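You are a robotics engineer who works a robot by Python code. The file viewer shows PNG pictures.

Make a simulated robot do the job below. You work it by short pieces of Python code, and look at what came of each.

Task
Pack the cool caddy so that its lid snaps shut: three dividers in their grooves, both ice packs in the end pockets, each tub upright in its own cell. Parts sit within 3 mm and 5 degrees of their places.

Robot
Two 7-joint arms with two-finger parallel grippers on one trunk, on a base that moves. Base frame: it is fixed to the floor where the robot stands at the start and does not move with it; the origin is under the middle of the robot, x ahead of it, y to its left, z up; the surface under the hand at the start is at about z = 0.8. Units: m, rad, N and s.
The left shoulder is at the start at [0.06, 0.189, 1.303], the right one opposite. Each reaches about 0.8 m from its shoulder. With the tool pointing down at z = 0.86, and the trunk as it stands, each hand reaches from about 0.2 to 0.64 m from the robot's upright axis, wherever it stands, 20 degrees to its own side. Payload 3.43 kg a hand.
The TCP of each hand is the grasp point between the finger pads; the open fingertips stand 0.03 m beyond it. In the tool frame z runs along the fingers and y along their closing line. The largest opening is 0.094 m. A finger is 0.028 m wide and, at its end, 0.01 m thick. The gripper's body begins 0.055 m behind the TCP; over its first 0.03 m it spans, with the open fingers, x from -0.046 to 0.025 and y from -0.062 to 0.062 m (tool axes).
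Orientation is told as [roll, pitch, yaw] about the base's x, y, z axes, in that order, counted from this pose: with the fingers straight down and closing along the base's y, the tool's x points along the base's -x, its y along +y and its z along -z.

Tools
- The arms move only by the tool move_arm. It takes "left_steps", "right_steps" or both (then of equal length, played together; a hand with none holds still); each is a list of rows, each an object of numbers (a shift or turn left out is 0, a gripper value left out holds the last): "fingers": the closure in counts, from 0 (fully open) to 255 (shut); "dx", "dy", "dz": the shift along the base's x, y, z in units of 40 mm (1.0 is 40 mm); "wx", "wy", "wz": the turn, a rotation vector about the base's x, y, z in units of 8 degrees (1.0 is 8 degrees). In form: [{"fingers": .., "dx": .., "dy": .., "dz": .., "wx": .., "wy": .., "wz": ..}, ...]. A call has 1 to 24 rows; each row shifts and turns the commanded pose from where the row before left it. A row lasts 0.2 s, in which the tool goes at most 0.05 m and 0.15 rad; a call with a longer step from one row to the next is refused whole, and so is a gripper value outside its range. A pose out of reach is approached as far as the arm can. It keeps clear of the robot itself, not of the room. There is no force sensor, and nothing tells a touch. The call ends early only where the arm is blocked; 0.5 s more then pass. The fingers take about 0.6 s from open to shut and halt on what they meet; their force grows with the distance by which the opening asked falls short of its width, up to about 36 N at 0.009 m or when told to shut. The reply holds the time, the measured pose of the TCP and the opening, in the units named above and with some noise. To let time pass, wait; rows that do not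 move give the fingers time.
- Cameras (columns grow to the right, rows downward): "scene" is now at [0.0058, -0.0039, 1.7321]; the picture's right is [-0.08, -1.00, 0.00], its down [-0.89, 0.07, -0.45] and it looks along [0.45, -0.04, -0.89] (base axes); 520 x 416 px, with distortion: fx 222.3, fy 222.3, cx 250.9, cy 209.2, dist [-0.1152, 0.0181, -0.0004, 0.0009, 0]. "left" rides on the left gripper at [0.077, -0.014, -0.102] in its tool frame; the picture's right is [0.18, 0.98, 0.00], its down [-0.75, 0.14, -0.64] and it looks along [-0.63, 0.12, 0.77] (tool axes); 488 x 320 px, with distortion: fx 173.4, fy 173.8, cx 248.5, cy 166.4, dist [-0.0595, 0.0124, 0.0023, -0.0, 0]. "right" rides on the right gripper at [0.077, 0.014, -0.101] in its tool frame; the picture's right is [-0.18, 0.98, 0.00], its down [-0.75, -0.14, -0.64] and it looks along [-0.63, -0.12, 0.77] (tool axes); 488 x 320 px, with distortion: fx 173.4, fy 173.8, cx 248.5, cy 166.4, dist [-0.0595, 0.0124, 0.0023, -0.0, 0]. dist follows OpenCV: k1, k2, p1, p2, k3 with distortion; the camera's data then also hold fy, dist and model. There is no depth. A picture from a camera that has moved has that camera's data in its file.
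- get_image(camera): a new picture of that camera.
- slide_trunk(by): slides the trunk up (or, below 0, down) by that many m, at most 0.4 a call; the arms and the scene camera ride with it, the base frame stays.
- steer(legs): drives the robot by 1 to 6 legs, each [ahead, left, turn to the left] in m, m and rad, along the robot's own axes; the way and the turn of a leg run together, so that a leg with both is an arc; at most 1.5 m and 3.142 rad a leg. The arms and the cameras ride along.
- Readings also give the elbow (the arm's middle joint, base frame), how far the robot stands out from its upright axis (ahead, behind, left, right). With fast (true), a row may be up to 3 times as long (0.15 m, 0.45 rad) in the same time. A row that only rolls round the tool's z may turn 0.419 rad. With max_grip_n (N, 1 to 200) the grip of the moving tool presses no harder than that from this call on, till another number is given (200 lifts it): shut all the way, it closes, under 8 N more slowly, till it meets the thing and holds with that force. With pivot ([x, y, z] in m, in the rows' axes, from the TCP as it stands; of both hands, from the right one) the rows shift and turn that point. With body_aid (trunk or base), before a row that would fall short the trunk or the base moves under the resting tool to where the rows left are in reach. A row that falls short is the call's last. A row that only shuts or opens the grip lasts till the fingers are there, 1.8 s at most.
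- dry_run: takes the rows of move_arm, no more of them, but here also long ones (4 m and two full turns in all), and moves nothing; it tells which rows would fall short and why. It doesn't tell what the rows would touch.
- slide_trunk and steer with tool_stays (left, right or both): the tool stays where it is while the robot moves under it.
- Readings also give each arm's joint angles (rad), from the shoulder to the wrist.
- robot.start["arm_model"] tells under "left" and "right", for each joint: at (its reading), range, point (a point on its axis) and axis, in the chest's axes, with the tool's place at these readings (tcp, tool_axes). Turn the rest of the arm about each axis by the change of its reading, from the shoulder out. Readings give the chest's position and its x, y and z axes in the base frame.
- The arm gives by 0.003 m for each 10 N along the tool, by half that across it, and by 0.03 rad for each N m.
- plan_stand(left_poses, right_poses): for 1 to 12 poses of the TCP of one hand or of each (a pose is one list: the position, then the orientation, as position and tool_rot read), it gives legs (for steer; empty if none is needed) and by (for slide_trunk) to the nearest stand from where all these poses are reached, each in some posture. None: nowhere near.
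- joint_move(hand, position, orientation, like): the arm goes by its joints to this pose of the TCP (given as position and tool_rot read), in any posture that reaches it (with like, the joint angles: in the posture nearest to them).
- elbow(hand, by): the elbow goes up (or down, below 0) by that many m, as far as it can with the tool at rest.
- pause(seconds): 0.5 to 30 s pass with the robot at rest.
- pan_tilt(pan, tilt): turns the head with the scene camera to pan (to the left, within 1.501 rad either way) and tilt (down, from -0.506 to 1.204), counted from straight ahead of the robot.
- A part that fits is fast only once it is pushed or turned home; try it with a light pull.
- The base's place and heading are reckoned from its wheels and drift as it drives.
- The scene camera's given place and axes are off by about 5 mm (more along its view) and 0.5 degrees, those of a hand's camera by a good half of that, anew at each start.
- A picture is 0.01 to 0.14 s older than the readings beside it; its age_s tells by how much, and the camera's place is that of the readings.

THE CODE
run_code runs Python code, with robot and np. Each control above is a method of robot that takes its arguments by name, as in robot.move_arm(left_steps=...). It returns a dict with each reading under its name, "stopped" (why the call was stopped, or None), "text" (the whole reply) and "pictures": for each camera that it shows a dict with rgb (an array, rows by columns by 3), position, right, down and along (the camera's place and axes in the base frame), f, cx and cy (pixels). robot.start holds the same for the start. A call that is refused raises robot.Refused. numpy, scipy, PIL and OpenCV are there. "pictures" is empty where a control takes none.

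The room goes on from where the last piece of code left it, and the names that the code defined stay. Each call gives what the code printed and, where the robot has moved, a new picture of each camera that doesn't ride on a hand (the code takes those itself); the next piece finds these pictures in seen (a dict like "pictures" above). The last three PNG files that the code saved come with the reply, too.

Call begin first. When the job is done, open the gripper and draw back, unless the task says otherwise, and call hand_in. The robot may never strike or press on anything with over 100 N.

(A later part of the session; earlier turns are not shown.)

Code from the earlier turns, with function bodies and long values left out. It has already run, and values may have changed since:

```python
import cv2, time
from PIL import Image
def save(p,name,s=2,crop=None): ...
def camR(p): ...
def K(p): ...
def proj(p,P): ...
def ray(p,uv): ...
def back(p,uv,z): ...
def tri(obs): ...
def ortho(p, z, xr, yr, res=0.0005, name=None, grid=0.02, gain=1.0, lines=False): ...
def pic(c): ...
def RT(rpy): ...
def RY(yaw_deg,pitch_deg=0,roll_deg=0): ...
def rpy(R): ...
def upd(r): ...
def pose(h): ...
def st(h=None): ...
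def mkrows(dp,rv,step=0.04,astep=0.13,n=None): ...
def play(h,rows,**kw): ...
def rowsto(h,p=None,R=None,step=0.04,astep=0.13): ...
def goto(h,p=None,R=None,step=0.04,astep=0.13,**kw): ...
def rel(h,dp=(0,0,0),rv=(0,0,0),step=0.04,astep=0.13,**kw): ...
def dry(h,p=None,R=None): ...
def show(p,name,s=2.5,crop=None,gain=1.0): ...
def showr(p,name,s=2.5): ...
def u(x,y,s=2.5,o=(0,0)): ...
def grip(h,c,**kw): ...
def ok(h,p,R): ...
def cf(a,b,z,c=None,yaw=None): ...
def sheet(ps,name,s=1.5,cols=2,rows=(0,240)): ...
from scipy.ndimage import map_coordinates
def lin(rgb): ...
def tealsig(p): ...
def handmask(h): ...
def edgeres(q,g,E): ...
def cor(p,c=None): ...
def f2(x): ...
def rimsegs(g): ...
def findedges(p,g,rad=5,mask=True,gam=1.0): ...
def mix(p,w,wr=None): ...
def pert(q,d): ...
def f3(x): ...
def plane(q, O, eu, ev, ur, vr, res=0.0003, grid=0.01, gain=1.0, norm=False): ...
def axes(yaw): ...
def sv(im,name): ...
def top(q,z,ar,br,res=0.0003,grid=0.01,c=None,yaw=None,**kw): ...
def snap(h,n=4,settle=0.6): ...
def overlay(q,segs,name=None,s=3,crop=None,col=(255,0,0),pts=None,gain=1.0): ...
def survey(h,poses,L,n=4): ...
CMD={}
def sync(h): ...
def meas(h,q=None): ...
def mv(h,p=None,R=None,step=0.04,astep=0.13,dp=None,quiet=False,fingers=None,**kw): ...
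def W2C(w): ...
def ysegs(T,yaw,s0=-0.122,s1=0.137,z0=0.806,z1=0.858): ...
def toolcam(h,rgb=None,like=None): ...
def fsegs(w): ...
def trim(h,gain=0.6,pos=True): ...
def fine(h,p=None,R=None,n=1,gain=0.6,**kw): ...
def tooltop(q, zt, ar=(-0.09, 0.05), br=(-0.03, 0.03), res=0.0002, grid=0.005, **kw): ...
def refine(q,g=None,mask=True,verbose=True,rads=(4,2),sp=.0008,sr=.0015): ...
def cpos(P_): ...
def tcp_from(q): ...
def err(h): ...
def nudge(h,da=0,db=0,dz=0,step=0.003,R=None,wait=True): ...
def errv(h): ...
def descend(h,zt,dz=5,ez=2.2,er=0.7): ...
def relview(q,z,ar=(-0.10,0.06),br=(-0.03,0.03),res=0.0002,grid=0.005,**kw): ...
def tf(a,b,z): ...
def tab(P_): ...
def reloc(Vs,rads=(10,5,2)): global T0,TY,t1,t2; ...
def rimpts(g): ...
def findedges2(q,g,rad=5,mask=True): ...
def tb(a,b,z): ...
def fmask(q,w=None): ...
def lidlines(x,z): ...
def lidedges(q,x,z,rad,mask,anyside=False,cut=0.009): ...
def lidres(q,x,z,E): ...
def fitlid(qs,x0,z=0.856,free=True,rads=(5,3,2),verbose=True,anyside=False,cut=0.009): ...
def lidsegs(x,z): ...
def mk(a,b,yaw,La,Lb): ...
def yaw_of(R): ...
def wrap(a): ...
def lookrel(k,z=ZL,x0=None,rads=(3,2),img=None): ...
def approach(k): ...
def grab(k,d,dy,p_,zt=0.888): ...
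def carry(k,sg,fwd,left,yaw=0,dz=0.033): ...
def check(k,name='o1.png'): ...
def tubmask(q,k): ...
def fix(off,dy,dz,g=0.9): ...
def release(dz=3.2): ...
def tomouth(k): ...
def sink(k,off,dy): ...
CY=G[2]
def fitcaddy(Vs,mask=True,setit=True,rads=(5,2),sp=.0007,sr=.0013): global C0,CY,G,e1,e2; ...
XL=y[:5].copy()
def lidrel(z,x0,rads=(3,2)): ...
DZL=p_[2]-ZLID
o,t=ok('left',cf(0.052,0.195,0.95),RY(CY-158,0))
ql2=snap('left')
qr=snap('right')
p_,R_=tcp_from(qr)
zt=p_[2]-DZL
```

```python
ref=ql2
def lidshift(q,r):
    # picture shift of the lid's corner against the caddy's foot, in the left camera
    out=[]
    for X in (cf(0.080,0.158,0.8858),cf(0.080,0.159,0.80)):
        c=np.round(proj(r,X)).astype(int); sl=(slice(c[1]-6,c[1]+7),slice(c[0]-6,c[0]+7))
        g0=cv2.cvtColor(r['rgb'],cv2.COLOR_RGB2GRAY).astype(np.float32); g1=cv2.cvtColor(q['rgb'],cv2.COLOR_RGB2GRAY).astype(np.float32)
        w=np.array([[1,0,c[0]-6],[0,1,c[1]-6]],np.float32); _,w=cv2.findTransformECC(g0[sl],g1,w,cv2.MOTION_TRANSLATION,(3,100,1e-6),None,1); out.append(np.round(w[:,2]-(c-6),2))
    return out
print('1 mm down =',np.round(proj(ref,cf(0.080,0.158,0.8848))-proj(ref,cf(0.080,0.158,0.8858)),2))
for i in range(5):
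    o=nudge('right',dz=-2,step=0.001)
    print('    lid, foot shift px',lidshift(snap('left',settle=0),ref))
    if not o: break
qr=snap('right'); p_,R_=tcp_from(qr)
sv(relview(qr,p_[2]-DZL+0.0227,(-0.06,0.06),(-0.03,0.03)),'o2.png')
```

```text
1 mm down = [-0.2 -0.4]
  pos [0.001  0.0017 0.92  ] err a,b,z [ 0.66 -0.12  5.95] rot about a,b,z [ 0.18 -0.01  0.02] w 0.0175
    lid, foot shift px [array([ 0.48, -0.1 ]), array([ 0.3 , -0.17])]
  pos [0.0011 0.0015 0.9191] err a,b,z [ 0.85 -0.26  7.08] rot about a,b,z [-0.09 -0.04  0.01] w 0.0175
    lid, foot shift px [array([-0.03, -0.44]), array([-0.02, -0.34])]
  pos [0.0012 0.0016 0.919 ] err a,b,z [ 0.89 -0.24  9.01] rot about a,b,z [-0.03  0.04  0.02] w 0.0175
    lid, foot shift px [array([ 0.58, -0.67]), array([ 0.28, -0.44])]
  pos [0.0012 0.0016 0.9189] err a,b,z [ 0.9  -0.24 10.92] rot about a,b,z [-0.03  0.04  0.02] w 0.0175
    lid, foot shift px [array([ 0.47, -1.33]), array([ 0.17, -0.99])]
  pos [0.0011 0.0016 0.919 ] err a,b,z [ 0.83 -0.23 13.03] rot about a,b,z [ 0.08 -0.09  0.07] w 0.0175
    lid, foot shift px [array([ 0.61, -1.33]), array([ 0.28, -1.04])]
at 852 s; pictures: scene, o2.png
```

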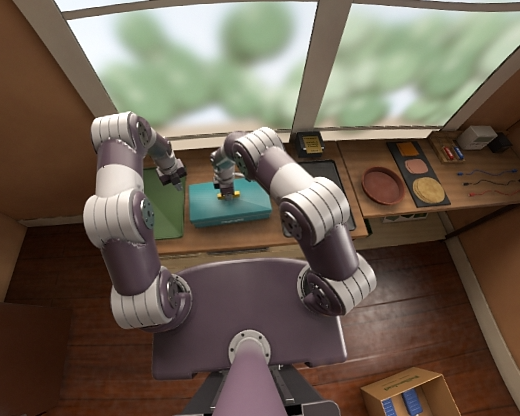

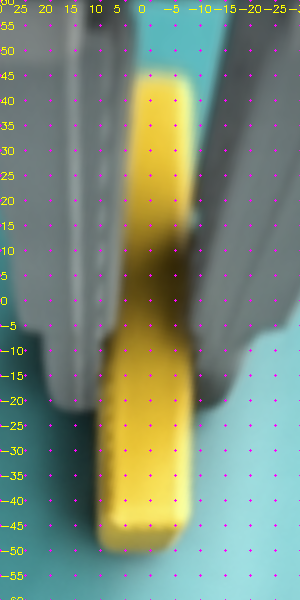

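```python
nudge('right',dz=7,step=0.002)
nudge('right',dz=5,step=0.002)
ref2=snap('left'); print(CMD['right'][0][2])
for i in range(4):
    nudge('right',dz=1.2,step=0.001)
    q=snap('left',settle=0); print('    cmd z %.4f lid, foot shift px'%CMD['right'][0][2],lidshift(q,ref2))
```

```text
pos [0.0016 0.0016 0.9188] err a,b,z [ 1.28 -0.24  5.78] rot about a,b,z [-0.02 -0.07  0.06] w 0.0175
  pos [0.0006 0.0021 0.919 ] err a,b,z [0.3  0.26 0.97] rot about a,b,z [-0.11  0.03  0.08] w 0.0175
0.918
  pos [0.0007 0.0021 0.9193] err a,b,z [0.36 0.28 0.07] rot about a,b,z [-0.17  0.01  0.05] w 0.0175
    cmd z 0.9192 lid, foot shift px [array([0.51, 0.62]), array([0.22, 0.37])]
  pos [0.0006 0.002  0.9194] err a,b,z [ 0.29  0.24 -1.04] rot about a,b,z [-0.18 -0.04  0.06] w 0.0175
    cmd z 0.9204 lid, foot shift px [array([-0.11,  0.51]), array([-0.1 ,  0.37])]
  pos [0.0006 0.002  0.9194] err a,b,z [ 0.3   0.23 -2.22] rot about a,b,z [-0.17  0.02  0.05] w 0.0175
    cmd z 0.9216 lid, foot shift px [array([0.35, 0.78]), array([0.2 , 0.58])]
  pos [0.0006 0.0021 0.9195] err a,b,z [ 0.35  0.26 -3.31] rot about a,b,z [-0.18  0.02  0.05] w 0.0175
    cmd z 0.9228 lid, foot shift px [array([-0.02,  0.53]), array([-0.07,  0.35])]
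at 860 s; pictures: scene
```

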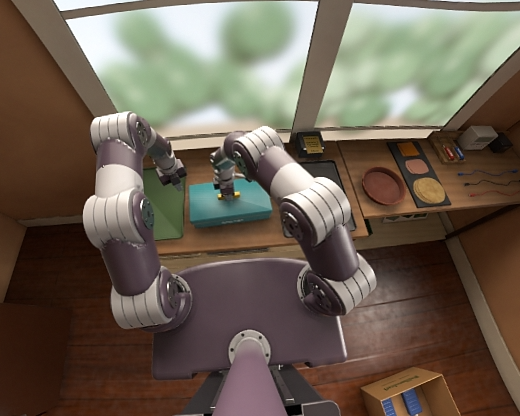

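```python
nudge('right',dz=1.5,step=0.001)
q=snap('left',settle=0); print('    cmd z %.4f lid, foot shift px'%CMD['right'][0][2],lidshift(q,ref2))
nudge('right',dz=-5.3,step=0.001)
nudge('right',dz=-5,step=0.001)
nudge('right',dz=-5,step=0.001)
q=snap('left',settle=0); print('    cmd z %.4f lid, foot shift px'%CMD['right'][0][2],lidshift(q,ref2))
nudge('right',dz=9.5,step=0.002)
q=snap('left',settle=0); print('    cmd z %.4f lid, foot shift px'%CMD['right'][0][2],lidshift(q,ref2))
```

```text
pos [0.0005 0.001  0.9248] err a,b,z [ 0.24 -0.79  0.54] rot about a,b,z [ 0.    0.13 -0.01] w 0.0177
    cmd z 0.9243 lid, foot shift px [array([1.78, 2.63]), array([0.13, 0.3 ])]
  pos [0.0006 0.0015 0.9195] err a,b,z [ 0.27 -0.33  0.5 ] rot about a,b,z [-0.09  0.1  -0.08] w 0.0177
  pos [0.0015 0.0017 0.92  ] err a,b,z [ 1.25 -0.07  5.98] rot about a,b,z [-0.25  0.01  0.03] w 0.0175
  pos [0.0013 0.0017 0.9195] err a,b,z [ 0.99 -0.06 10.49] rot about a,b,z [-0.03 -0.01 -0.03] w 0.0175
    cmd z 0.9090 lid, foot shift px [array([ 0.78, -1.39]), array([ 0.51, -0.44])]
  pos [0.0017 0.0018 0.9202] err a,b,z [ 1.43 -0.01  1.73] rot about a,b,z [-0.01  0.11 -0.1 ] w 0.0174
    cmd z 0.9185 lid, foot shift px [array([ 0.43, -0.07]), array([0.07, 0.23])]
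at 869 s; pictures: scene
```

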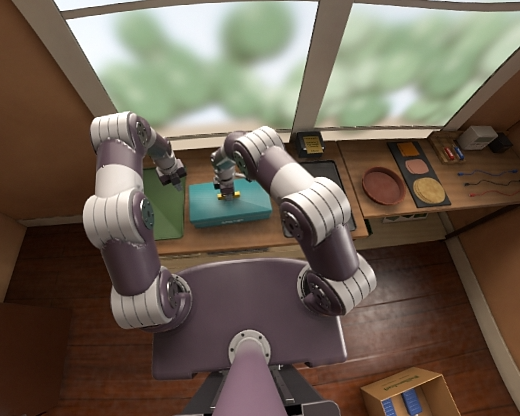

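```python
nudge('right',dz=-6,step=0.001)
nudge('right',dz=-6,step=0.001)
q=snap('left',settle=0); print('    cmd z %.4f lid, foot shift px'%CMD['right'][0][2],lidshift(q,ref2))
nudge('right',dz=6,step=0.002)
nudge('right',dz=5.5,step=0.002)
for i in range(3):
    q=snap('left',settle=0); print('    cmd z %.4f lid, foot shift px'%CMD['right'][0][2],lidshift(q,ref2))
    nudge('right',dz=1.15,step=0.001)
q=snap('left',settle=0); print('    cmd z %.4f lid, foot shift px'%CMD['right'][0][2],lidshift(q,ref2))
```

```text
pos [0.0018 0.0022 0.9198] err a,b,z [1.49 0.39 7.33] rot about a,b,z [-0.06 -0.01  0.02] w 0.0179
  pos [0.0018 0.0022 0.9197] err a,b,z [ 1.55  0.43 13.22] rot about a,b,z [-0.03 -0.03 -0.06] w 0.0179
    cmd z 0.9065 lid, foot shift px [array([ 0.66, -2.4 ]), array([ 0.47, -1.05])]
  pos [0.002  0.0023 0.919 ] err a,b,z [1.7  0.52 6.46] rot about a,b,z [-0.06  0.03 -0.02] w 0.0179
  pos [0.0004 0.0015 0.9193] err a,b,z [ 0.12 -0.31  1.28] rot about a,b,z [ 0.01  0.12 -0.09] w 0.0179
    cmd z 0.9180 lid, foot shift px [array([ 0.56, -0.1 ]), array([0.14, 0.16])]
  pos [0.0007 0.002  0.9192] err a,b,z [0.41 0.15 0.01] rot about a,b,z [ 0.13  0.13 -0.05] w 0.0174
    cmd z 0.9191 lid, foot shift px [array([0.56, 0.41]), array([0.15, 0.17])]
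  pos [0.0008 0.0019 0.9204] err a,b,z [0.46 0.12 0.1 ] rot about a,b,z [ 0.13  0.13 -0.06] w 0.0174
    cmd z 0.9203 lid, foot shift px [array([0.68, 0.82]), array([0.14, 0.19])]
  pos [0.0006 0.0012 0.9213] err a,b,z [ 0.3  -0.64 -0.17] rot about a,b,z [ 0.16  0.11 -0.12] w 0.0174
    cmd z 0.9214 lid, foot shift px [array([1.01, 1.33]), array([0.14, 0.18])]
at 879 s; pictures: scene
```

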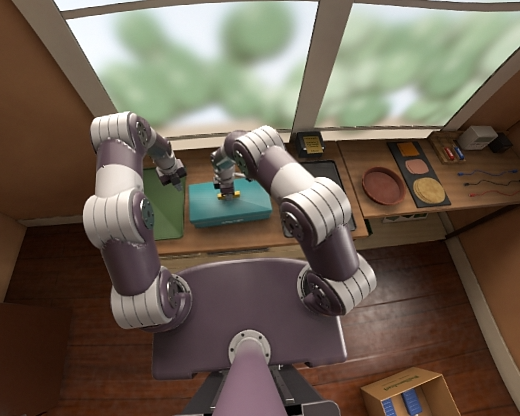

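```python
nudge('right',dz=8,step=0.002)
nudge('right',dz=25,step=0.005)
upd(robot.pause(seconds=1.0))
nudge('right',dz=-18,step=0.005)
ql2=snap('left'); qr=snap('right'); p_,R_=tcp_from(qr); zt=p_[2]-DZL; print(cpos(p_),np.degrees(rpy(R_)))
sv(np.vstack([np.hstack([top(ql2,z,(0.045,0.105),(0.06,0.185),res=0.0002,grid=0.005,gain=1.5) for z in zs]) for zs in ((0.80,0.861),(zt-0.036,zt))]),'o1.png')
sv(relview(qr,zt+0.0227,(-0.06,0.06),(-0.03,0.03)),'o2.png')
print(fitlid([qr],[*p_[:2],yaw_of(R_),XL[3],XL[4]],zt,free=True,rads=(4,2),cut=0.012),yaw_of(R_))
```

```text
pos [0.0004 0.0009 0.9292] err a,b,z [ 0.07 -0.89 -0.26] rot about a,b,z [ 0.16  0.1  -0.06] w 0.0174
  pos [0.0018 0.0017 0.9541] err a,b,z [ 1.5  -0.12 -0.4 ] rot about a,b,z [ 0.14  0.12 -0.07] w 0.0174
  pos [0.0026 0.0013 0.9349] err a,b,z [ 2.32 -0.54 -1.57] rot about a,b,z [ 0.13  0.11 -0.07] w 0.0174
[0.0026 0.0012 0.9349] [ 0.11290775 -0.12645181 79.21210603]
lid [ 0.5126 -0.0001 78.8039  0.3292  0.1722] [[0, 0, 50, 59]] 0.12
[ 0.51262197 -0.00009589 78.80388817  0.32916549  0.17215451] 79.21235521755008
at 887 s; pictures: scene, o1.png, o2.png
```

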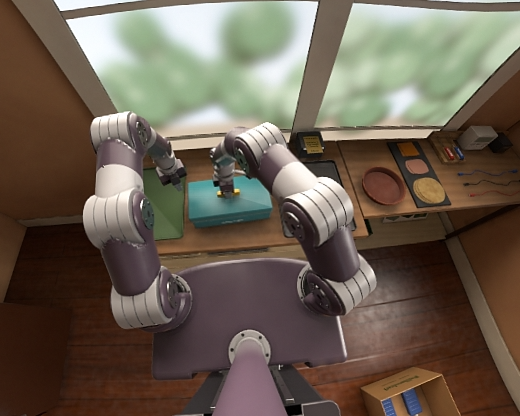

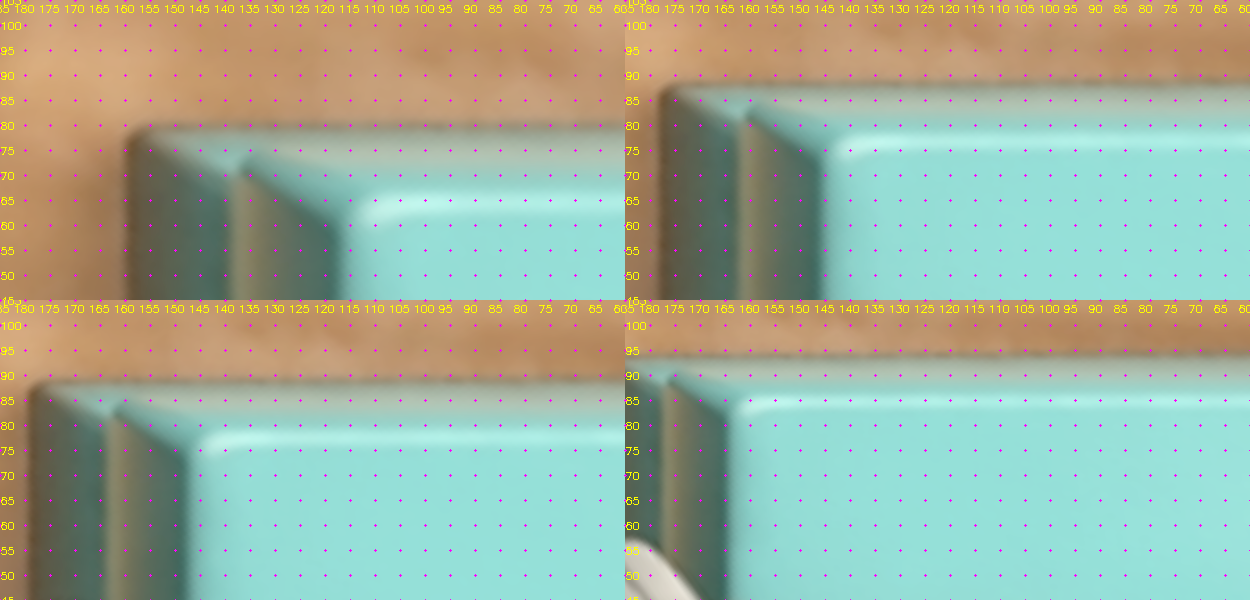

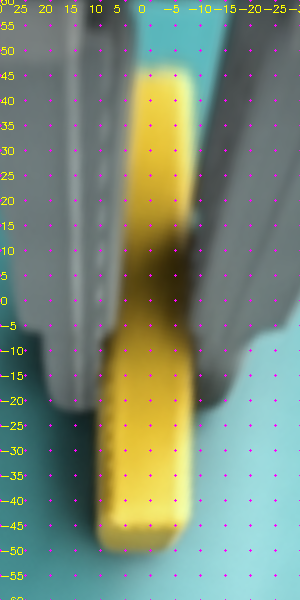

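```python
nudge('right',da=-1.6,db=0.3,dz=-0.5)
ql2=snap('left'); qr=snap('right'); p_,R_=tcp_from(qr); zt=p_[2]-DZL; print(cpos(p_),np.degrees(rpy(R_)))
def profile(q,z,bs,ar):
    out=[]; aa=np.arange(ar[0],ar[1],0.0001); g=q['rgb'].astype(float).mean(2)
    for b in bs:
        pr_=0
        for db in np.arange(-0.01,0.0101,0.002):
            uv=proj(q,np.array([cf(a,b+db,z) for a in aa])); pr_=pr_+map_coordinates(g,[uv[:,1],uv[:,0]],order=3)
        out.append(pr_)
    return aa,out
def faredges(q,zt):
    bs=[0.135,0.10,0.06,0.02,-0.02,-0.06,-0.10]
    aa,o=profile(q,0.80,bs,(0.076,0.084)); f=[aa[np.argmin(x)]*1000 for x in o]
    aa,o=profile(q,zt,bs,(0.079,0.089)); t=[aa[np.argmax(x)]*1000 for x in o]
    print('foot',np.round(f,1));print('top ',np.round(t,1))
faredges(ql2,zt)
sv(np.vstack([np.hstack([top(ql2,z,(0.045,0.105),(0.06,0.185),res=0.0002,grid=0.005,gain=1.5) for z in zs]) for zs in ((0.80,0.861),(zt-0.036,zt))]),'o1.png')
```

```text
pos [0.0008 0.002  0.9358] err a,b,z [ 2.05 -0.05 -0.12] rot about a,b,z [ 0.14  0.12 -0.07] w 0.0174
[0.0008 0.002  0.9358] [ 0.11544696 -0.14091432 79.2132861 ]
foot [80.  79.8 80.1 80.5 80.9 81.4 81.5]
top  [82.4 82.4 82.4 82.5 82.6 82.4 82.5]
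at 890 s; pictures: scene, o1.png
```

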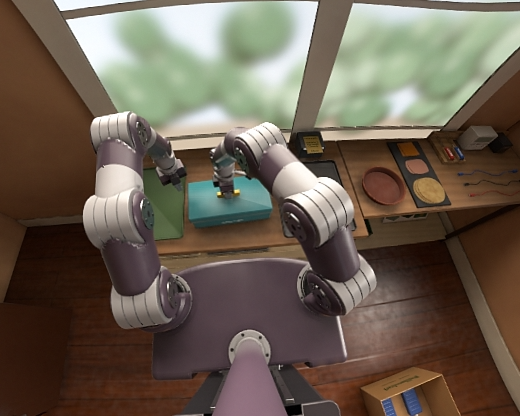

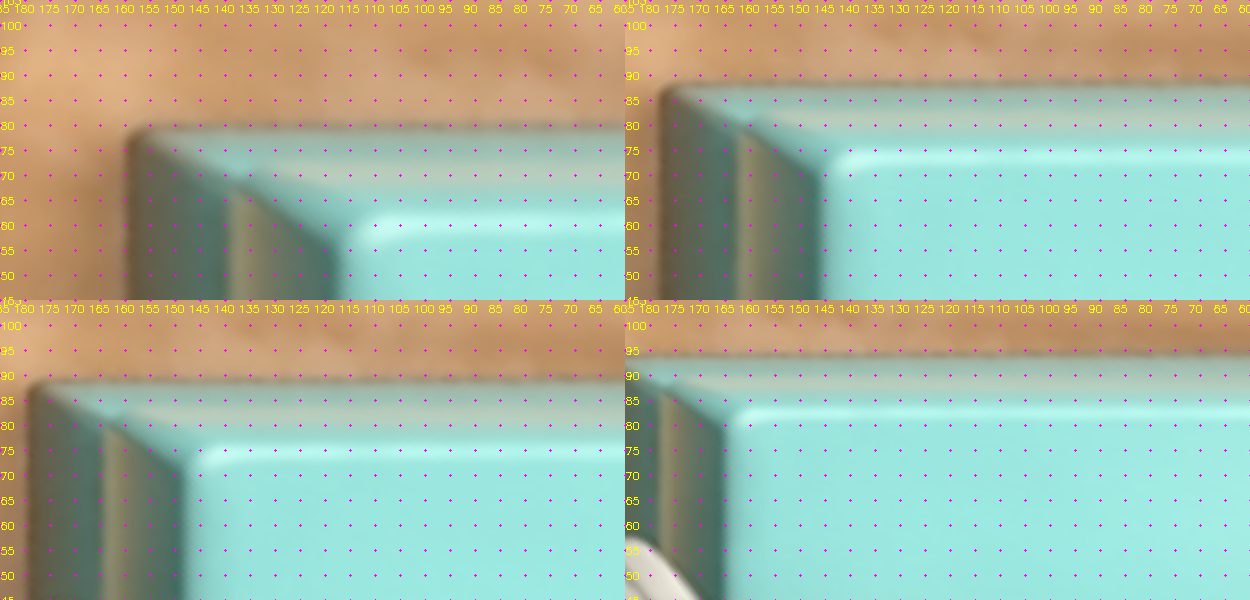

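```python
st()
print(CMD['right'])
q=snap('left'); show(q,'l.png')
q2=snap('right'); show(q2,'r.png')
```

```text
left [0.5954 0.1801 0.951 ] [   0.     -0.11 -168.91] w 0.0002 q [0.101, 0.843, 0.328, 1.429, 0.002, 0.541, -2.801]
right [0.5102 0.0008 0.9362] [ 0.11 -0.17 79.18] w 0.0174 q [-0.51, 0.822, 0.555, 1.14, 0.003, 0.623, -1.127]
base [0.047, 0.0781, -0.25] chest [0.0501, 0.0775, 1.2366] t 889.5 stopped None
[array([0.50916404, 0.00143858, 0.93595   ]), array([[-0.18590566, -0.9825676 ,  0.        ],
       [-0.9825676 ,  0.18590566,  0.        ],
       [ 0.        ,  0.        , -1.        ]])]
at 891 s; pictures: scene, l.png, r.png
```

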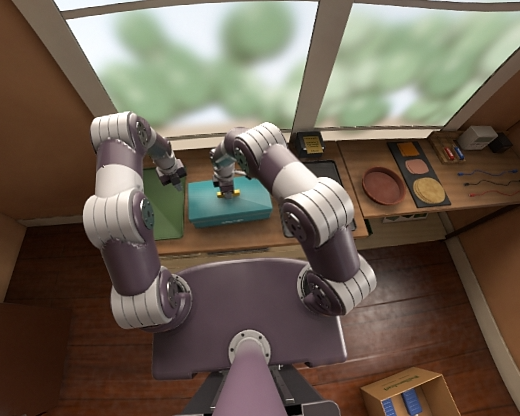

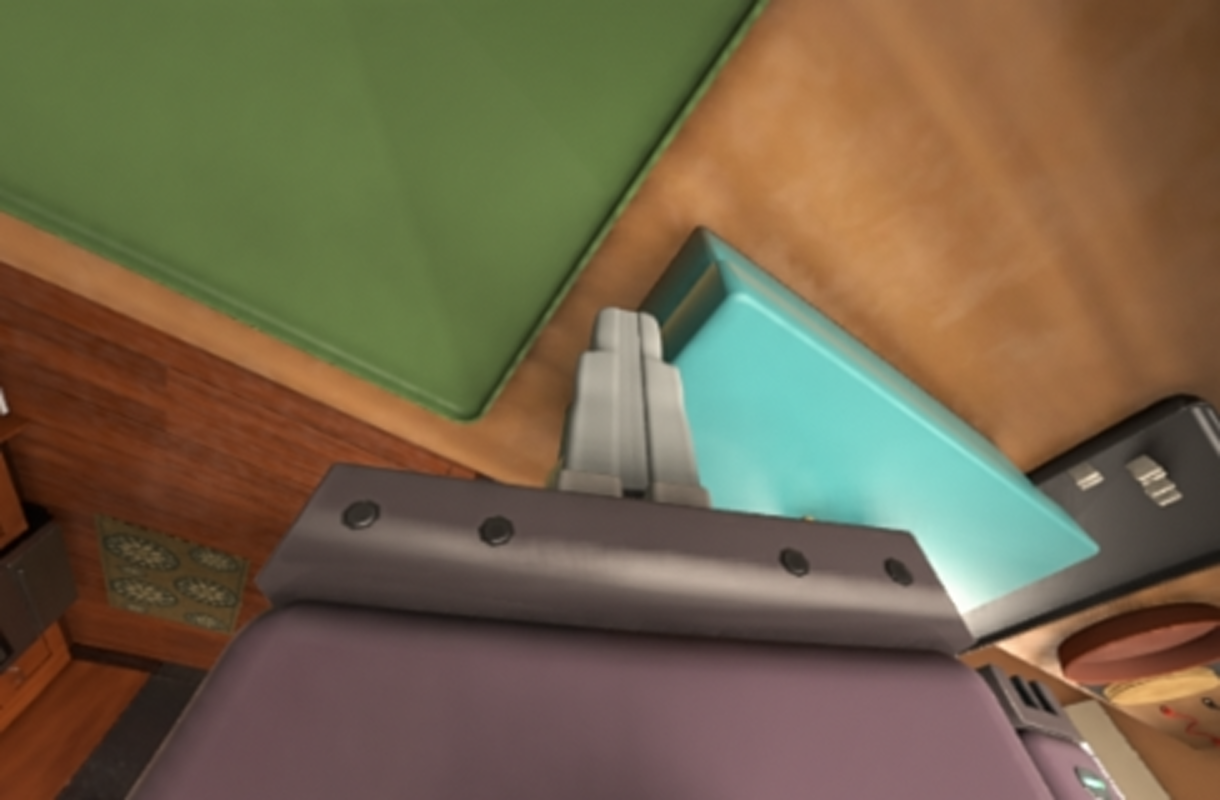

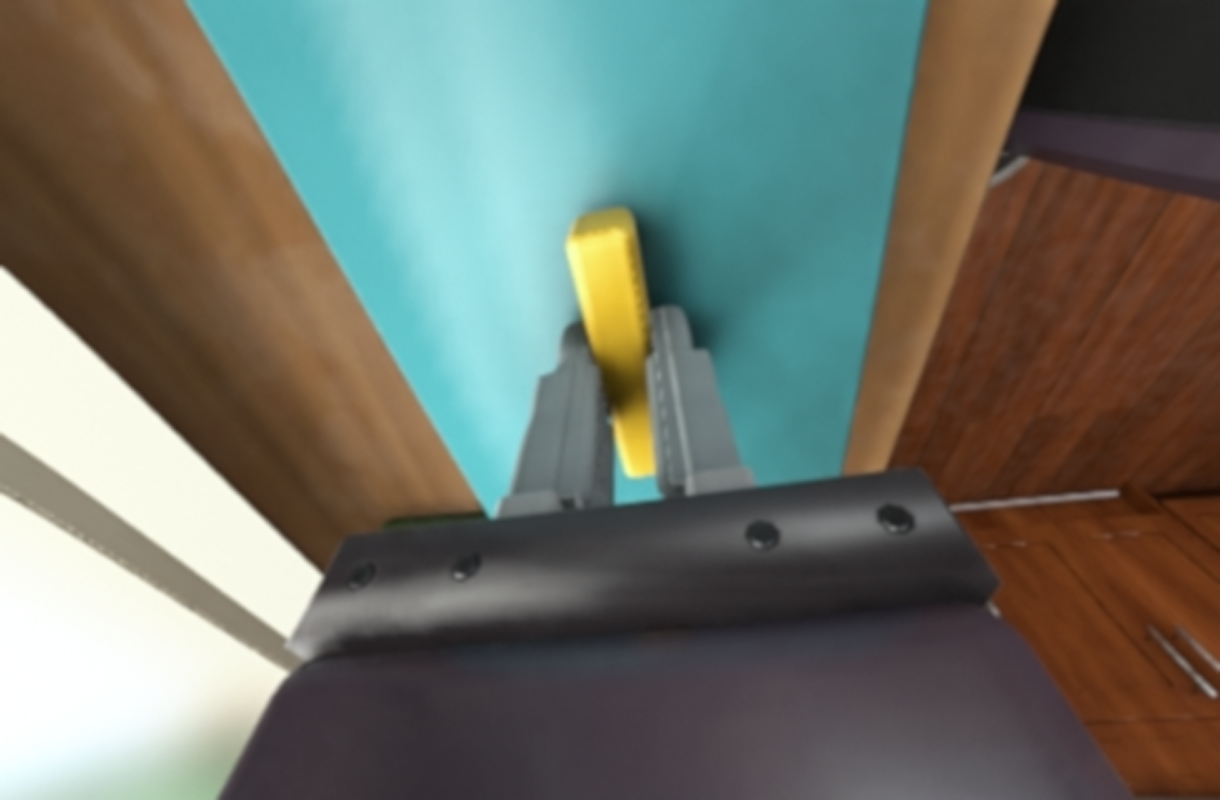

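```python
ref=snap('left')
descend('right',0.912,2,ez=3.2,er=0.7)
q=snap('left'); show(q,'l.png')
print(CMD['right'][0], lidshift(q,ref))
```

```text
pos [-0.0006  0.0014  0.9348] err a,b,z [ 0.72 -0.67  0.9 ] rot about a,b,z [ 0.15  0.11 -0.09] w 0.0174
  pos [-0.0005  0.0012  0.9326] err a,b,z [ 0.77 -0.93  0.62] rot about a,b,z [ 0.11  0.12 -0.03] w 0.0174
  pos [-0.0003  0.0019  0.9298] err a,b,z [ 0.99 -0.18 -0.13] rot about a,b,z [ 0.11  0.11 -0.08] w 0.0174
  pos [-0.0001  0.0019  0.9279] err a,b,z [ 1.21 -0.22 -0.07] rot about a,b,z [ 0.12  0.09 -0.  ] w 0.0174
  pos [0.0003 0.0013 0.9262] err a,b,z [ 1.61 -0.76  0.21] rot about a,b,z [0.09 0.12 0.02] w 0.0174
  pos [-0.0007  0.0012  0.9243] err a,b,z [ 0.59 -0.93  0.34] rot about a,b,z [-0.04 -0.13  0.03] w 0.0174
  pos [0.0001 0.0015 0.9218] err a,b,z [ 1.43 -0.65 -0.14] rot about a,b,z [ 0.07 -0.32  0.09] w 0.0173
  pos [-0.0008  0.0022  0.9197] err a,b,z [ 0.55  0.07 -0.25] rot about a,b,z [-0.01 -0.19  0.18] w 0.0173
  pos [0.0006 0.0012 0.9187] err a,b,z [ 1.9  -0.94  0.72] rot about a,b,z [ 0.01 -0.    0.03] w 0.0178
  pos [0.0006 0.0012 0.9187] err a,b,z [ 1.92 -0.87  2.73] rot about a,b,z [ 0.01 -0.    0.03] w 0.0178
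  pos [0.0006 0.0012 0.9187] err a,b,z [ 1.88 -0.88  4.74] rot about a,b,z [ 0.09 -0.09  0.03] w 0.0178
contact
[0.50916404 0.00143858 0.91395   ] [array([-3.43, -7.19]), array([-0.13, -0.17])]
at 905 s; pictures: scene, l.png
```

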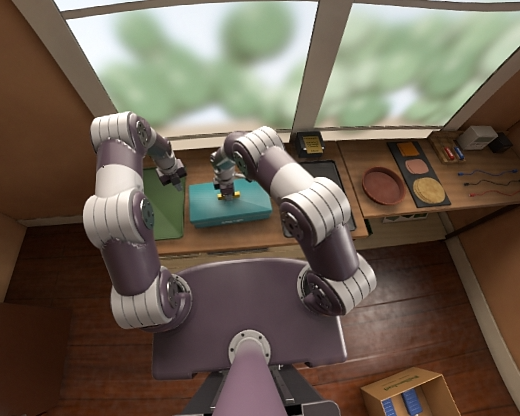

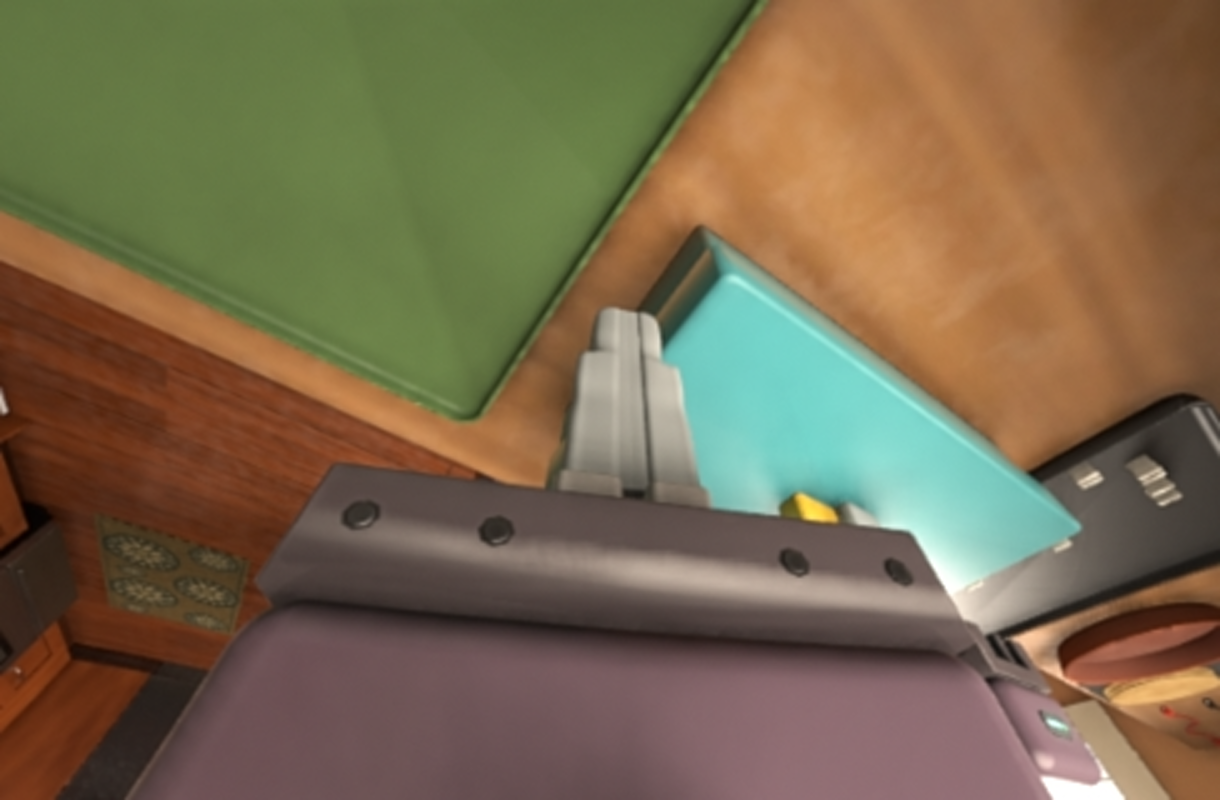

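```python
ref=snap('left')
for i in range(4):
    nudge('right',dz=-2,step=0.001)
    q=snap('left'); print('   ',np.round(CMD['right'][0][2],4),lidshift(q,ref))
    e,w=errv('right')
    if e[2]>12.5: break
```

```text
pos [0.0004 0.0012 0.9186] err a,b,z [ 1.71 -0.9   6.64] rot about a,b,z [-0.09 -0.1   0.03] w 0.0178
    0.9119 [array([ 0.08, -0.66]), array([-0.05, -0.46])]
  pos [0.0004 0.0013 0.9184] err a,b,z [ 1.68 -0.81  8.44] rot about a,b,z [-0.16 -0.16 -0.01] w 0.0178
    0.9099 [array([-0.01, -0.93]), array([-0.08, -0.71])]
  pos [0.0001 0.0008 0.9184] err a,b,z [ 1.43 -1.26 10.43] rot about a,b,z [-0.05 -0.17 -0.  ] w 0.0178
    0.9079 [array([ 0.33, -0.96]), array([ 0.1 , -0.69])]
  pos [0.0003 0.0012 0.9184] err a,b,z [ 1.58 -0.86 12.47] rot about a,b,z [-0.01 -0.1   0.02] w 0.0178
    0.9059 [array([ 0.06, -1.09]), array([-0.02, -0.74])]
at 913 s; pictures: scene
```

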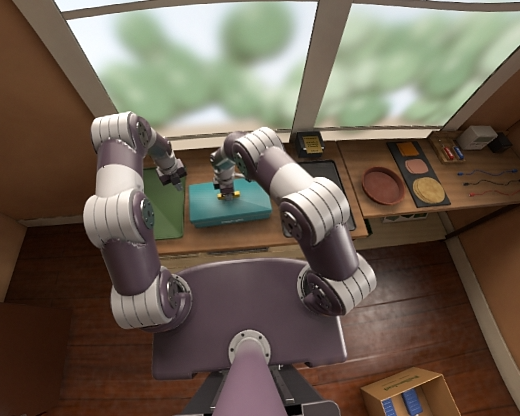

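```python
nudge('right',dz=6,step=0.002)
nudge('right',dz=5,step=0.002)
q=snap('left'); print('   ',np.round(CMD['right'][0][2],4),lidshift(q,ref))
ref2=q
nudge('right',dz=2.0,step=0.001)
q=snap('left'); print('   ',np.round(CMD['right'][0][2],4),lidshift(q,ref2))
nudge('right',dz=2.0,step=0.001)
q=snap('left'); print('   ',np.round(CMD['right'][0][2],4),lidshift(q,ref2))
```

```text
pos [0.0003 0.0013 0.9182] err a,b,z [ 1.59 -0.76  6.29] rot about a,b,z [-0.12 -0.09  0.01] w 0.0178
  pos [0.0002 0.001  0.9179] err a,b,z [ 1.48 -1.11  0.97] rot about a,b,z [-0.21 -0.12  0.06] w 0.0178
    0.9169 [array([-0.14,  0.41]), array([-0.13,  0.3 ])]
  pos [0.0002 0.001  0.9179] err a,b,z [ 1.47 -1.08 -1.01] rot about a,b,z [-0.22 -0.03  0.06] w 0.0178
    0.9189 [array([0.09, 0.21]), array([0.01, 0.04])]
  pos [0.0006 0.0018 0.9207] err a,b,z [ 1.86 -0.26 -0.21] rot about a,b,z [0.07 0.01 0.04] w 0.0175
    0.9209 [array([-0.03,  1.62]), array([ 0.07, -0.16])]
at 920 s; pictures: scene
```

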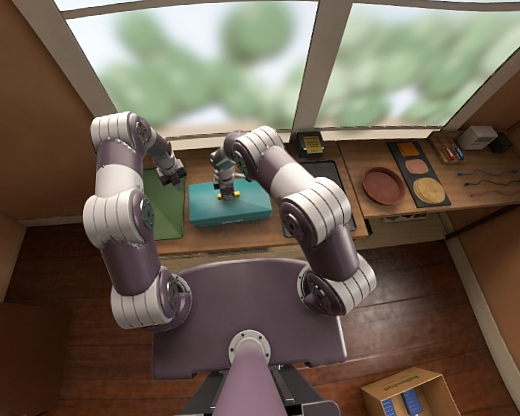

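```python
import os
print(os.getcwd(), sorted(os.listdir('.'))[:200])
out=[]
for k,v in list(globals().items()):
    if k.startswith('_'): continue
    if isinstance(v,(int,float,np.floating)): out.append(f'{k}={v:.4g}')
    elif isinstance(v,dict) and 'rgb' in v: out.append(f'{k}:PIC{np.round(v["position"],3).tolist()}')
    elif callable(v): out.append(k+'()')
    elif isinstance(v,np.ndarray) and v.size<8: out.append(f'{k}={np.round(v,4).tolist()}')
    else: out.append(f'{k}:{type(v).__name__}')
print('; '.join(out))
```

```text
/workdir/runs/start0 ['.link', '.mark', '.new', '.shown', 'l.png', 'now.json', 'o1.png', 'o2.png', 'o3.png', 'pics', 'printed.txt', 'r.png', 's.png', 'sh.png', 'sh2.png']
robot:Robot; np:module; seen:dict; cv2:module; time:module; Image:module; save(); r:dict; ps:PIC[0.059, 0.083, 1.664]; pl:PIC[0.247, 0.415, 1.241]; pr:PIC[0.245, -0.123, 1.222]; datetime:module; Rot(); camR(); K(); proj(); ray(); back(); tri(); ortho(); pic(); R0:ndarray; RT(); RY(); rpy(); S:dict; upd(); pose(); st(); mkrows(); play(); rowsto(); goto(); rel(); dry(); show(); showr(); P:dict; u(); a=[0.9694, -0.2454, 0.0]; grip(); snap(); ok(); CY=-10.91; C0=[0.51, -0.0009, 0.0]; cf(); VL:list; b=[0.2454, 0.9694, 0.0]; poses:list; p_=[0.5112, 0.001, 0.9358]; R_:ndarray; o=1; t:str; sheet(); survey(); VR:list; least_squares(); map_coordinates(); CAL:dict; cor(); lin(); tealsig(); handmask(); HM:dict; rimpts(); findedges(); edgeres(); G=[0.51, -0.0009, -10.9139, 0.1622, 0.3199, 0.8579]; V:list; it=2; rad=2; EE:list; f(); s:OptimizeResult; p:PIC[0.391, 0.007, 1.122]; E:list; ks:ndarray; f2(); s2:OptimizeResult; overlay(); rimsegs(); gam=2.2; A:ndarray; B:ndarray; I:list; Cc:list; i=3; g0:ndarray; im:ndarray; g1=[0.4065, -0.4788, 0.8935]; w=[-0.0238, -0.0986, 0.0224]; EXT:dict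; h:str; L:list; M:ndarray; U:ndarray; Vt:ndarray; mix(); V0:list; wr=-0.5; pert(); nV=18; f3(); D:ndarray; cov:ndarray; Q:list; plane(); axes(); EZ=[0.0, 0.0, 1.0]; sv(); top(); e1=[0.9819, -0.1893, 0.0]; e2=[0.1893, 0.9819, 0.0]; ims:list; j=17; VT:list; TY=-13.89; T0=[0.4652, -0.2332, 0.0]; t1=[0.9708, -0.24, 0.0]; t2=[0.24, 0.9708, 0.0]; CMD:dict; sync(); meas(); LOG:dict; mv(); W2C(); gy=[0.4718, -0.2363, 0.0]; q:PIC[0.669, 0.209, 1.053]; ysegs(); toolcam(); fsegs(); qt:PIC[0.076, -0.015, -0.101]; qq:dict; trim(); fine(); tooltop(); q0:PIC[0.4, -0.205, 0.964]; AL=-0.0224; ql:PIC[0.421, 0.217, 1.056]; qr:PIC[0.484, -0.072, 1.037]; refine(); findedges2(); cpos(); tcp_from(); err(); nudge(); errv(); descend(); VC:list; fitcaddy(); QC:list; z=0.3; Rw:ndarray; gw=[0.352, -0.2466, 0.876]; relview(); B1=-0.0176; B2=0.0681; c=[0.4246, -0.3684, 0.0]; VI:list; tf(); BP=0.1445; zp=0.8935; VJ:list; tab(); reloc(); SKIP:set; Y2=-106.6; g2=[0.6089, -0.3928, 0.8935]; g2b=[0.6109, -0.3928, 0.8935]; e=[1.3969, -1.1403, 12.4366]; tb(); VU:list; O=[0.0, 0.0, 0.0]; fmask(); lidlines(); lidedges(); lidres(); fitlid(); lidsegs(); mk(); TUB:dict; VIEW:dict; k:str; sg:list; DIM:dict; g_=[0.6376, 0.265, -1.2214, 0.0779, 0.0465]; CELL:dict; ZL=0.855; yaw_of(); wrap(); lookrel(); approach(); d=[0.0004, 0.0006, 0.0]; dy=-0.2161; HAND:dict; grab(); carry(); check(); tubmask(); off=[0.1, 0.4]; fix(); sink(); release(); tomouth(); VLid:list; XL=[0.4262, -0.3666, -14.2027, 0.3292, 0.1718]; ZLID=0.8403; ms:list; nq=3; y:ndarray; Es:list; ff(); QL:list; gl=[0.4262, -0.3666, 0.8735]; lidrel(); x=[0.426, -0.3675, -14.6086, 0.3292, 0.1718]; i1:ndarray; i2:ndarray; DZL=0.03415; i3:ndarray; YL=79.29; zt=0.9017; ql2:PIC[0.668, 0.209, 1.052]; ref:PIC[0.669, 0.209, 1.053]; lidshift(); ref2:PIC[0.669, 0.209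, 1.053]; profile(); faredges(); q2:PIC[0.484, -0.072, 1.037]; inspect:module; os:module; out:list
at 920 s; pictures: none, as the robot has not moved
```

View /workdir/runs/start0/sh.png

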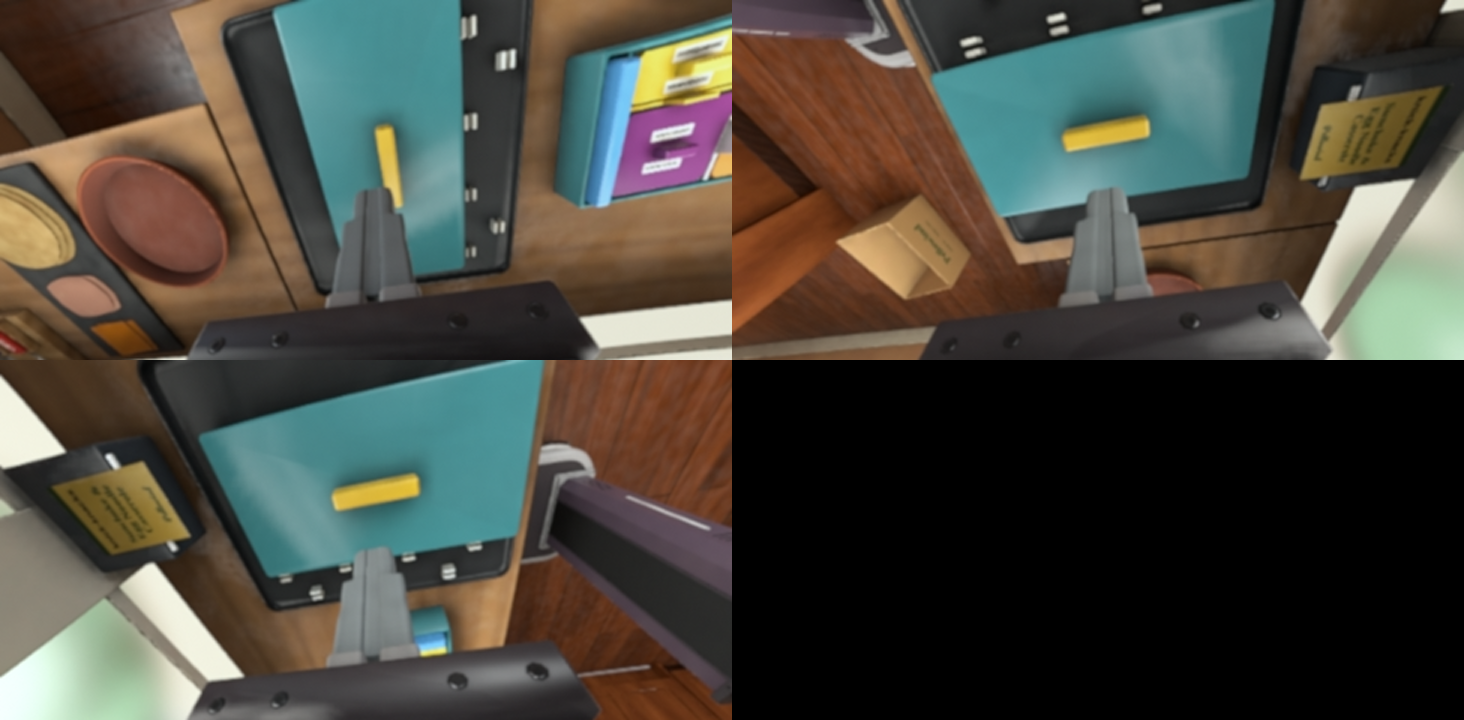

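```python
fs=sorted(os.listdir('pics'))
import json
idx=sorted([(int(f.split('_')[0]),f) for f in fs if f.endswith('.png')])
print(idx[-5:])
j=json.load(open('pics/'+idx[-1][1].replace('.png','.json'))); print(j)
rows=[]
last=None
for n,f in idx[-420:]:
    if 'scene' in f: continue
    j=json.load(open('pics/'+f.replace('.png','.json')))
    p=np.array(j['position']); key=f.split('_')[1]
    if last is None or last[0]!=key or np.linalg.norm(last[1]-p)>0.01:
        print(n,key,cpos(p)); 
    last=(key,p)
```

```text
[(3092, '3092_left.png'), (3093, '3093_left.png'), (3094, '3094_left.png'), (3095, '3095_left.png'), (3096, '3096_scene.png')]
{'position': [0.0541, 0.0724, 1.666], 'right': [-0.3277, -0.9448, 0.0009], 'down': [-0.8455, 0.2929, -0.4464], 'along': [0.4215, -0.1471, -0.8948], 'f': 222.3, 'cx': 250.9, 'cy': 209.2, 'fy': 222.3, 'dist': [-0.1152, 0.0181, -0.0004, 0.0009, 0], 'model': 'radial', 'age_s': 0.035}
2486 left.png [-0.2396  0.1149  0.9973]
2494 left.png [-0.2164  0.1086  1.1022]
2496 left.png [-0.1299  0.1321  1.1199]
2499 left.png [-0.177  0.173  1.119]
2501 right.png [-0.1794 -0.2254  1.1316]
2504 left.png [-0.0438  0.1424  1.105 ]
2511 left.png [-0.0247  0.1353  1.0845]
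2518 left.png [-0.0602  0.2483  1.1078]
2520 right.png [-0.0463 -0.1472  1.108 ]
2527 right.png [-0.0261 -0.1431  1.0873]
2534 right.png [-0.0905 -0.3647  1.151 ]
2541 right.png [ 0.0071 -0.2981  1.1418]
2548 right.png [-0.09   -0.357   1.1414]
2550 right.png [-0.0294 -0.4511  1.1415]
2558 right.png [-0.0889 -0.396   1.075 ]
2560 right.png [-0.0912 -0.3543  1.0249]
2568 right.png [-0.0885 -0.3578  0.9863]
2570 right.png [-0.0894 -0.3578  0.9761]
2585 right.png [-0.0899 -0.3566  0.9905]
2593 right.png [-0.089  -0.3569  1.0861]
2595 right.png [-0.0149 -0.0765  1.0831]
2597 right.png [-0.0149 -0.0748  1.0629]
2603 left.png [-0.1324  0.2161  1.0802]
2610 right.png [-0.014  -0.0763  1.0643]
2621 right.png [-0.0133 -0.0772  1.0459]
2631 left.png [-0.1297  0.1967  1.0564]
2638 right.png [-0.0145 -0.0778  1.0388]
2644 left.png [-0.0287  0.3012  1.0605]
2647 left.png [0.1177 0.2351 1.0509]
2655 right.png [-0.0145 -0.076   1.037 ]
2659 left.png [0.1164 0.2367 1.0513]
2664 right.png [-0.0145 -0.0761  1.0371]
2719 left.png [0.1171 0.2354 1.0526]
2724 right.png [-0.0138 -0.0753  1.0225]
2733 left.png [0.1167 0.2357 1.0527]
2738 right.png [-0.014  -0.075   1.0226]
2741 left.png [0.1168 0.2351 1.0529]
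2746 right.png [-0.0134 -0.0754  1.0207]
2749 left.png [0.1171 0.2357 1.0518]
2754 right.png [-0.0133 -0.0754  1.0206]
2757 left.png [0.1166 0.2345 1.0532]
2762 right.png [-0.0134 -0.0754  1.0204]
2765 left.png [0.1164 0.2348 1.0533]
2770 right.png [-0.0137 -0.0756  1.0207]
2784 left.png [0.1169 0.2357 1.0519]
2789 right.png [-0.0128 -0.0739  1.0213]
2792 left.png [0.1174 0.2363 1.0527]
2797 right.png [-0.0129 -0.0739  1.0214]
2800 left.png [0.1178 0.2366 1.0505]
2805 right.png [-0.0128 -0.0739  1.0214]
2808 left.png [0.1187 0.2351 1.0519]
2813 right.png [-0.0128 -0.0739  1.0215]
2816 left.png [0.1187 0.2346 1.0519]
2822 right.png [-0.014  -0.0766  1.0253]
2825 left.png [0.1185 0.2349 1.0519]
2830 right.png [-0.0135 -0.0749  1.0207]
2841 left.png [0.1163 0.2359 1.0511]
2846 right.png [-0.0137 -0.0756  1.0202]
2849 left.png [0.1167 0.2364 1.0523]
2855 right.png [-0.0124 -0.0741  1.0214]
2862 left.png [0.1148 0.237  1.0534]
2867 right.png [-0.0121 -0.0748  1.0198]
2874 left.png [0.1168 0.2361 1.0522]
2879 right.png [-0.0131 -0.0745  1.0213]
2882 left.png [0.1168 0.236  1.0521]
2887 right.png [-0.0138 -0.0747  1.022 ]
2890 left.png [0.1168 0.236  1.0519]
2895 right.png [-0.0135 -0.0746  1.0232]
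2898 left.png [0.1168 0.236  1.0519]
2904 right.png [-0.0126 -0.0763  1.0318]
2908 right.png [-0.0134 -0.0759  1.0556]
2913 right.png [-0.0109 -0.0754  1.0364]
2917 left.png [0.1168 0.236  1.0519]
2922 right.png [-0.0111 -0.0753  1.0365]
2932 left.png [0.1168 0.236  1.0519]
2937 right.png [-0.0125 -0.0744  1.0372]
2943 left.png [0.1168 0.236  1.0519]
2948 right.png [-0.0125 -0.0744  1.0372]
2954 left.png [0.1168 0.236  1.0519]
2959 right.png [-0.0145 -0.0759  1.0361]
3014 left.png [0.1165 0.2357 1.0521]
3025 right.png [-0.014  -0.0756  1.0206]
3029 left.png [0.1163 0.2351 1.0518]
3033 right.png [-0.014  -0.0755  1.0205]
3039 left.png [0.1161 0.2351 1.0519]
3043 right.png [-0.014  -0.0755  1.0203]
3049 left.png [0.116  0.2354 1.052 ]
3053 right.png [-0.0136 -0.0746  1.0204]
3059 left.png [0.1161 0.2352 1.052 ]
3063 right.png [-0.0138 -0.0747  1.0202]
3074 left.png [0.1178 0.2355 1.0536]
3079 right.png [-0.0136 -0.0753  1.0197]
3083 left.png [0.1179 0.2356 1.0534]
3088 right.png [-0.014  -0.0753  1.022 ]
3092 left.png [0.1176 0.2354 1.0535]
at 920 s; pictures: none, as the robot has not moved
```

```python
def ld(n):
    f=[f for k,f in idx if k==n][0]; j=json.load(open('pics/'+f.replace('.png','.json')))
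    j={k:(np.array(v) if isinstance(v,list) else v) for k,v in j.items()}; j['rgb']=np.array(Image.open('pics/'+f).convert('RGB')); return j
sheet([ld(n) for n in (2504,2511,2520,2527)],'o1.png',s=1.6,cols=2,rows=(0,240))
sheet([ld(n) for n in (2603,2631,2644,2647)],'o2.png',s=1.6,cols=2,rows=(0,240))
```

```text
at 920 s; pictures: o1.png, o2.png
```

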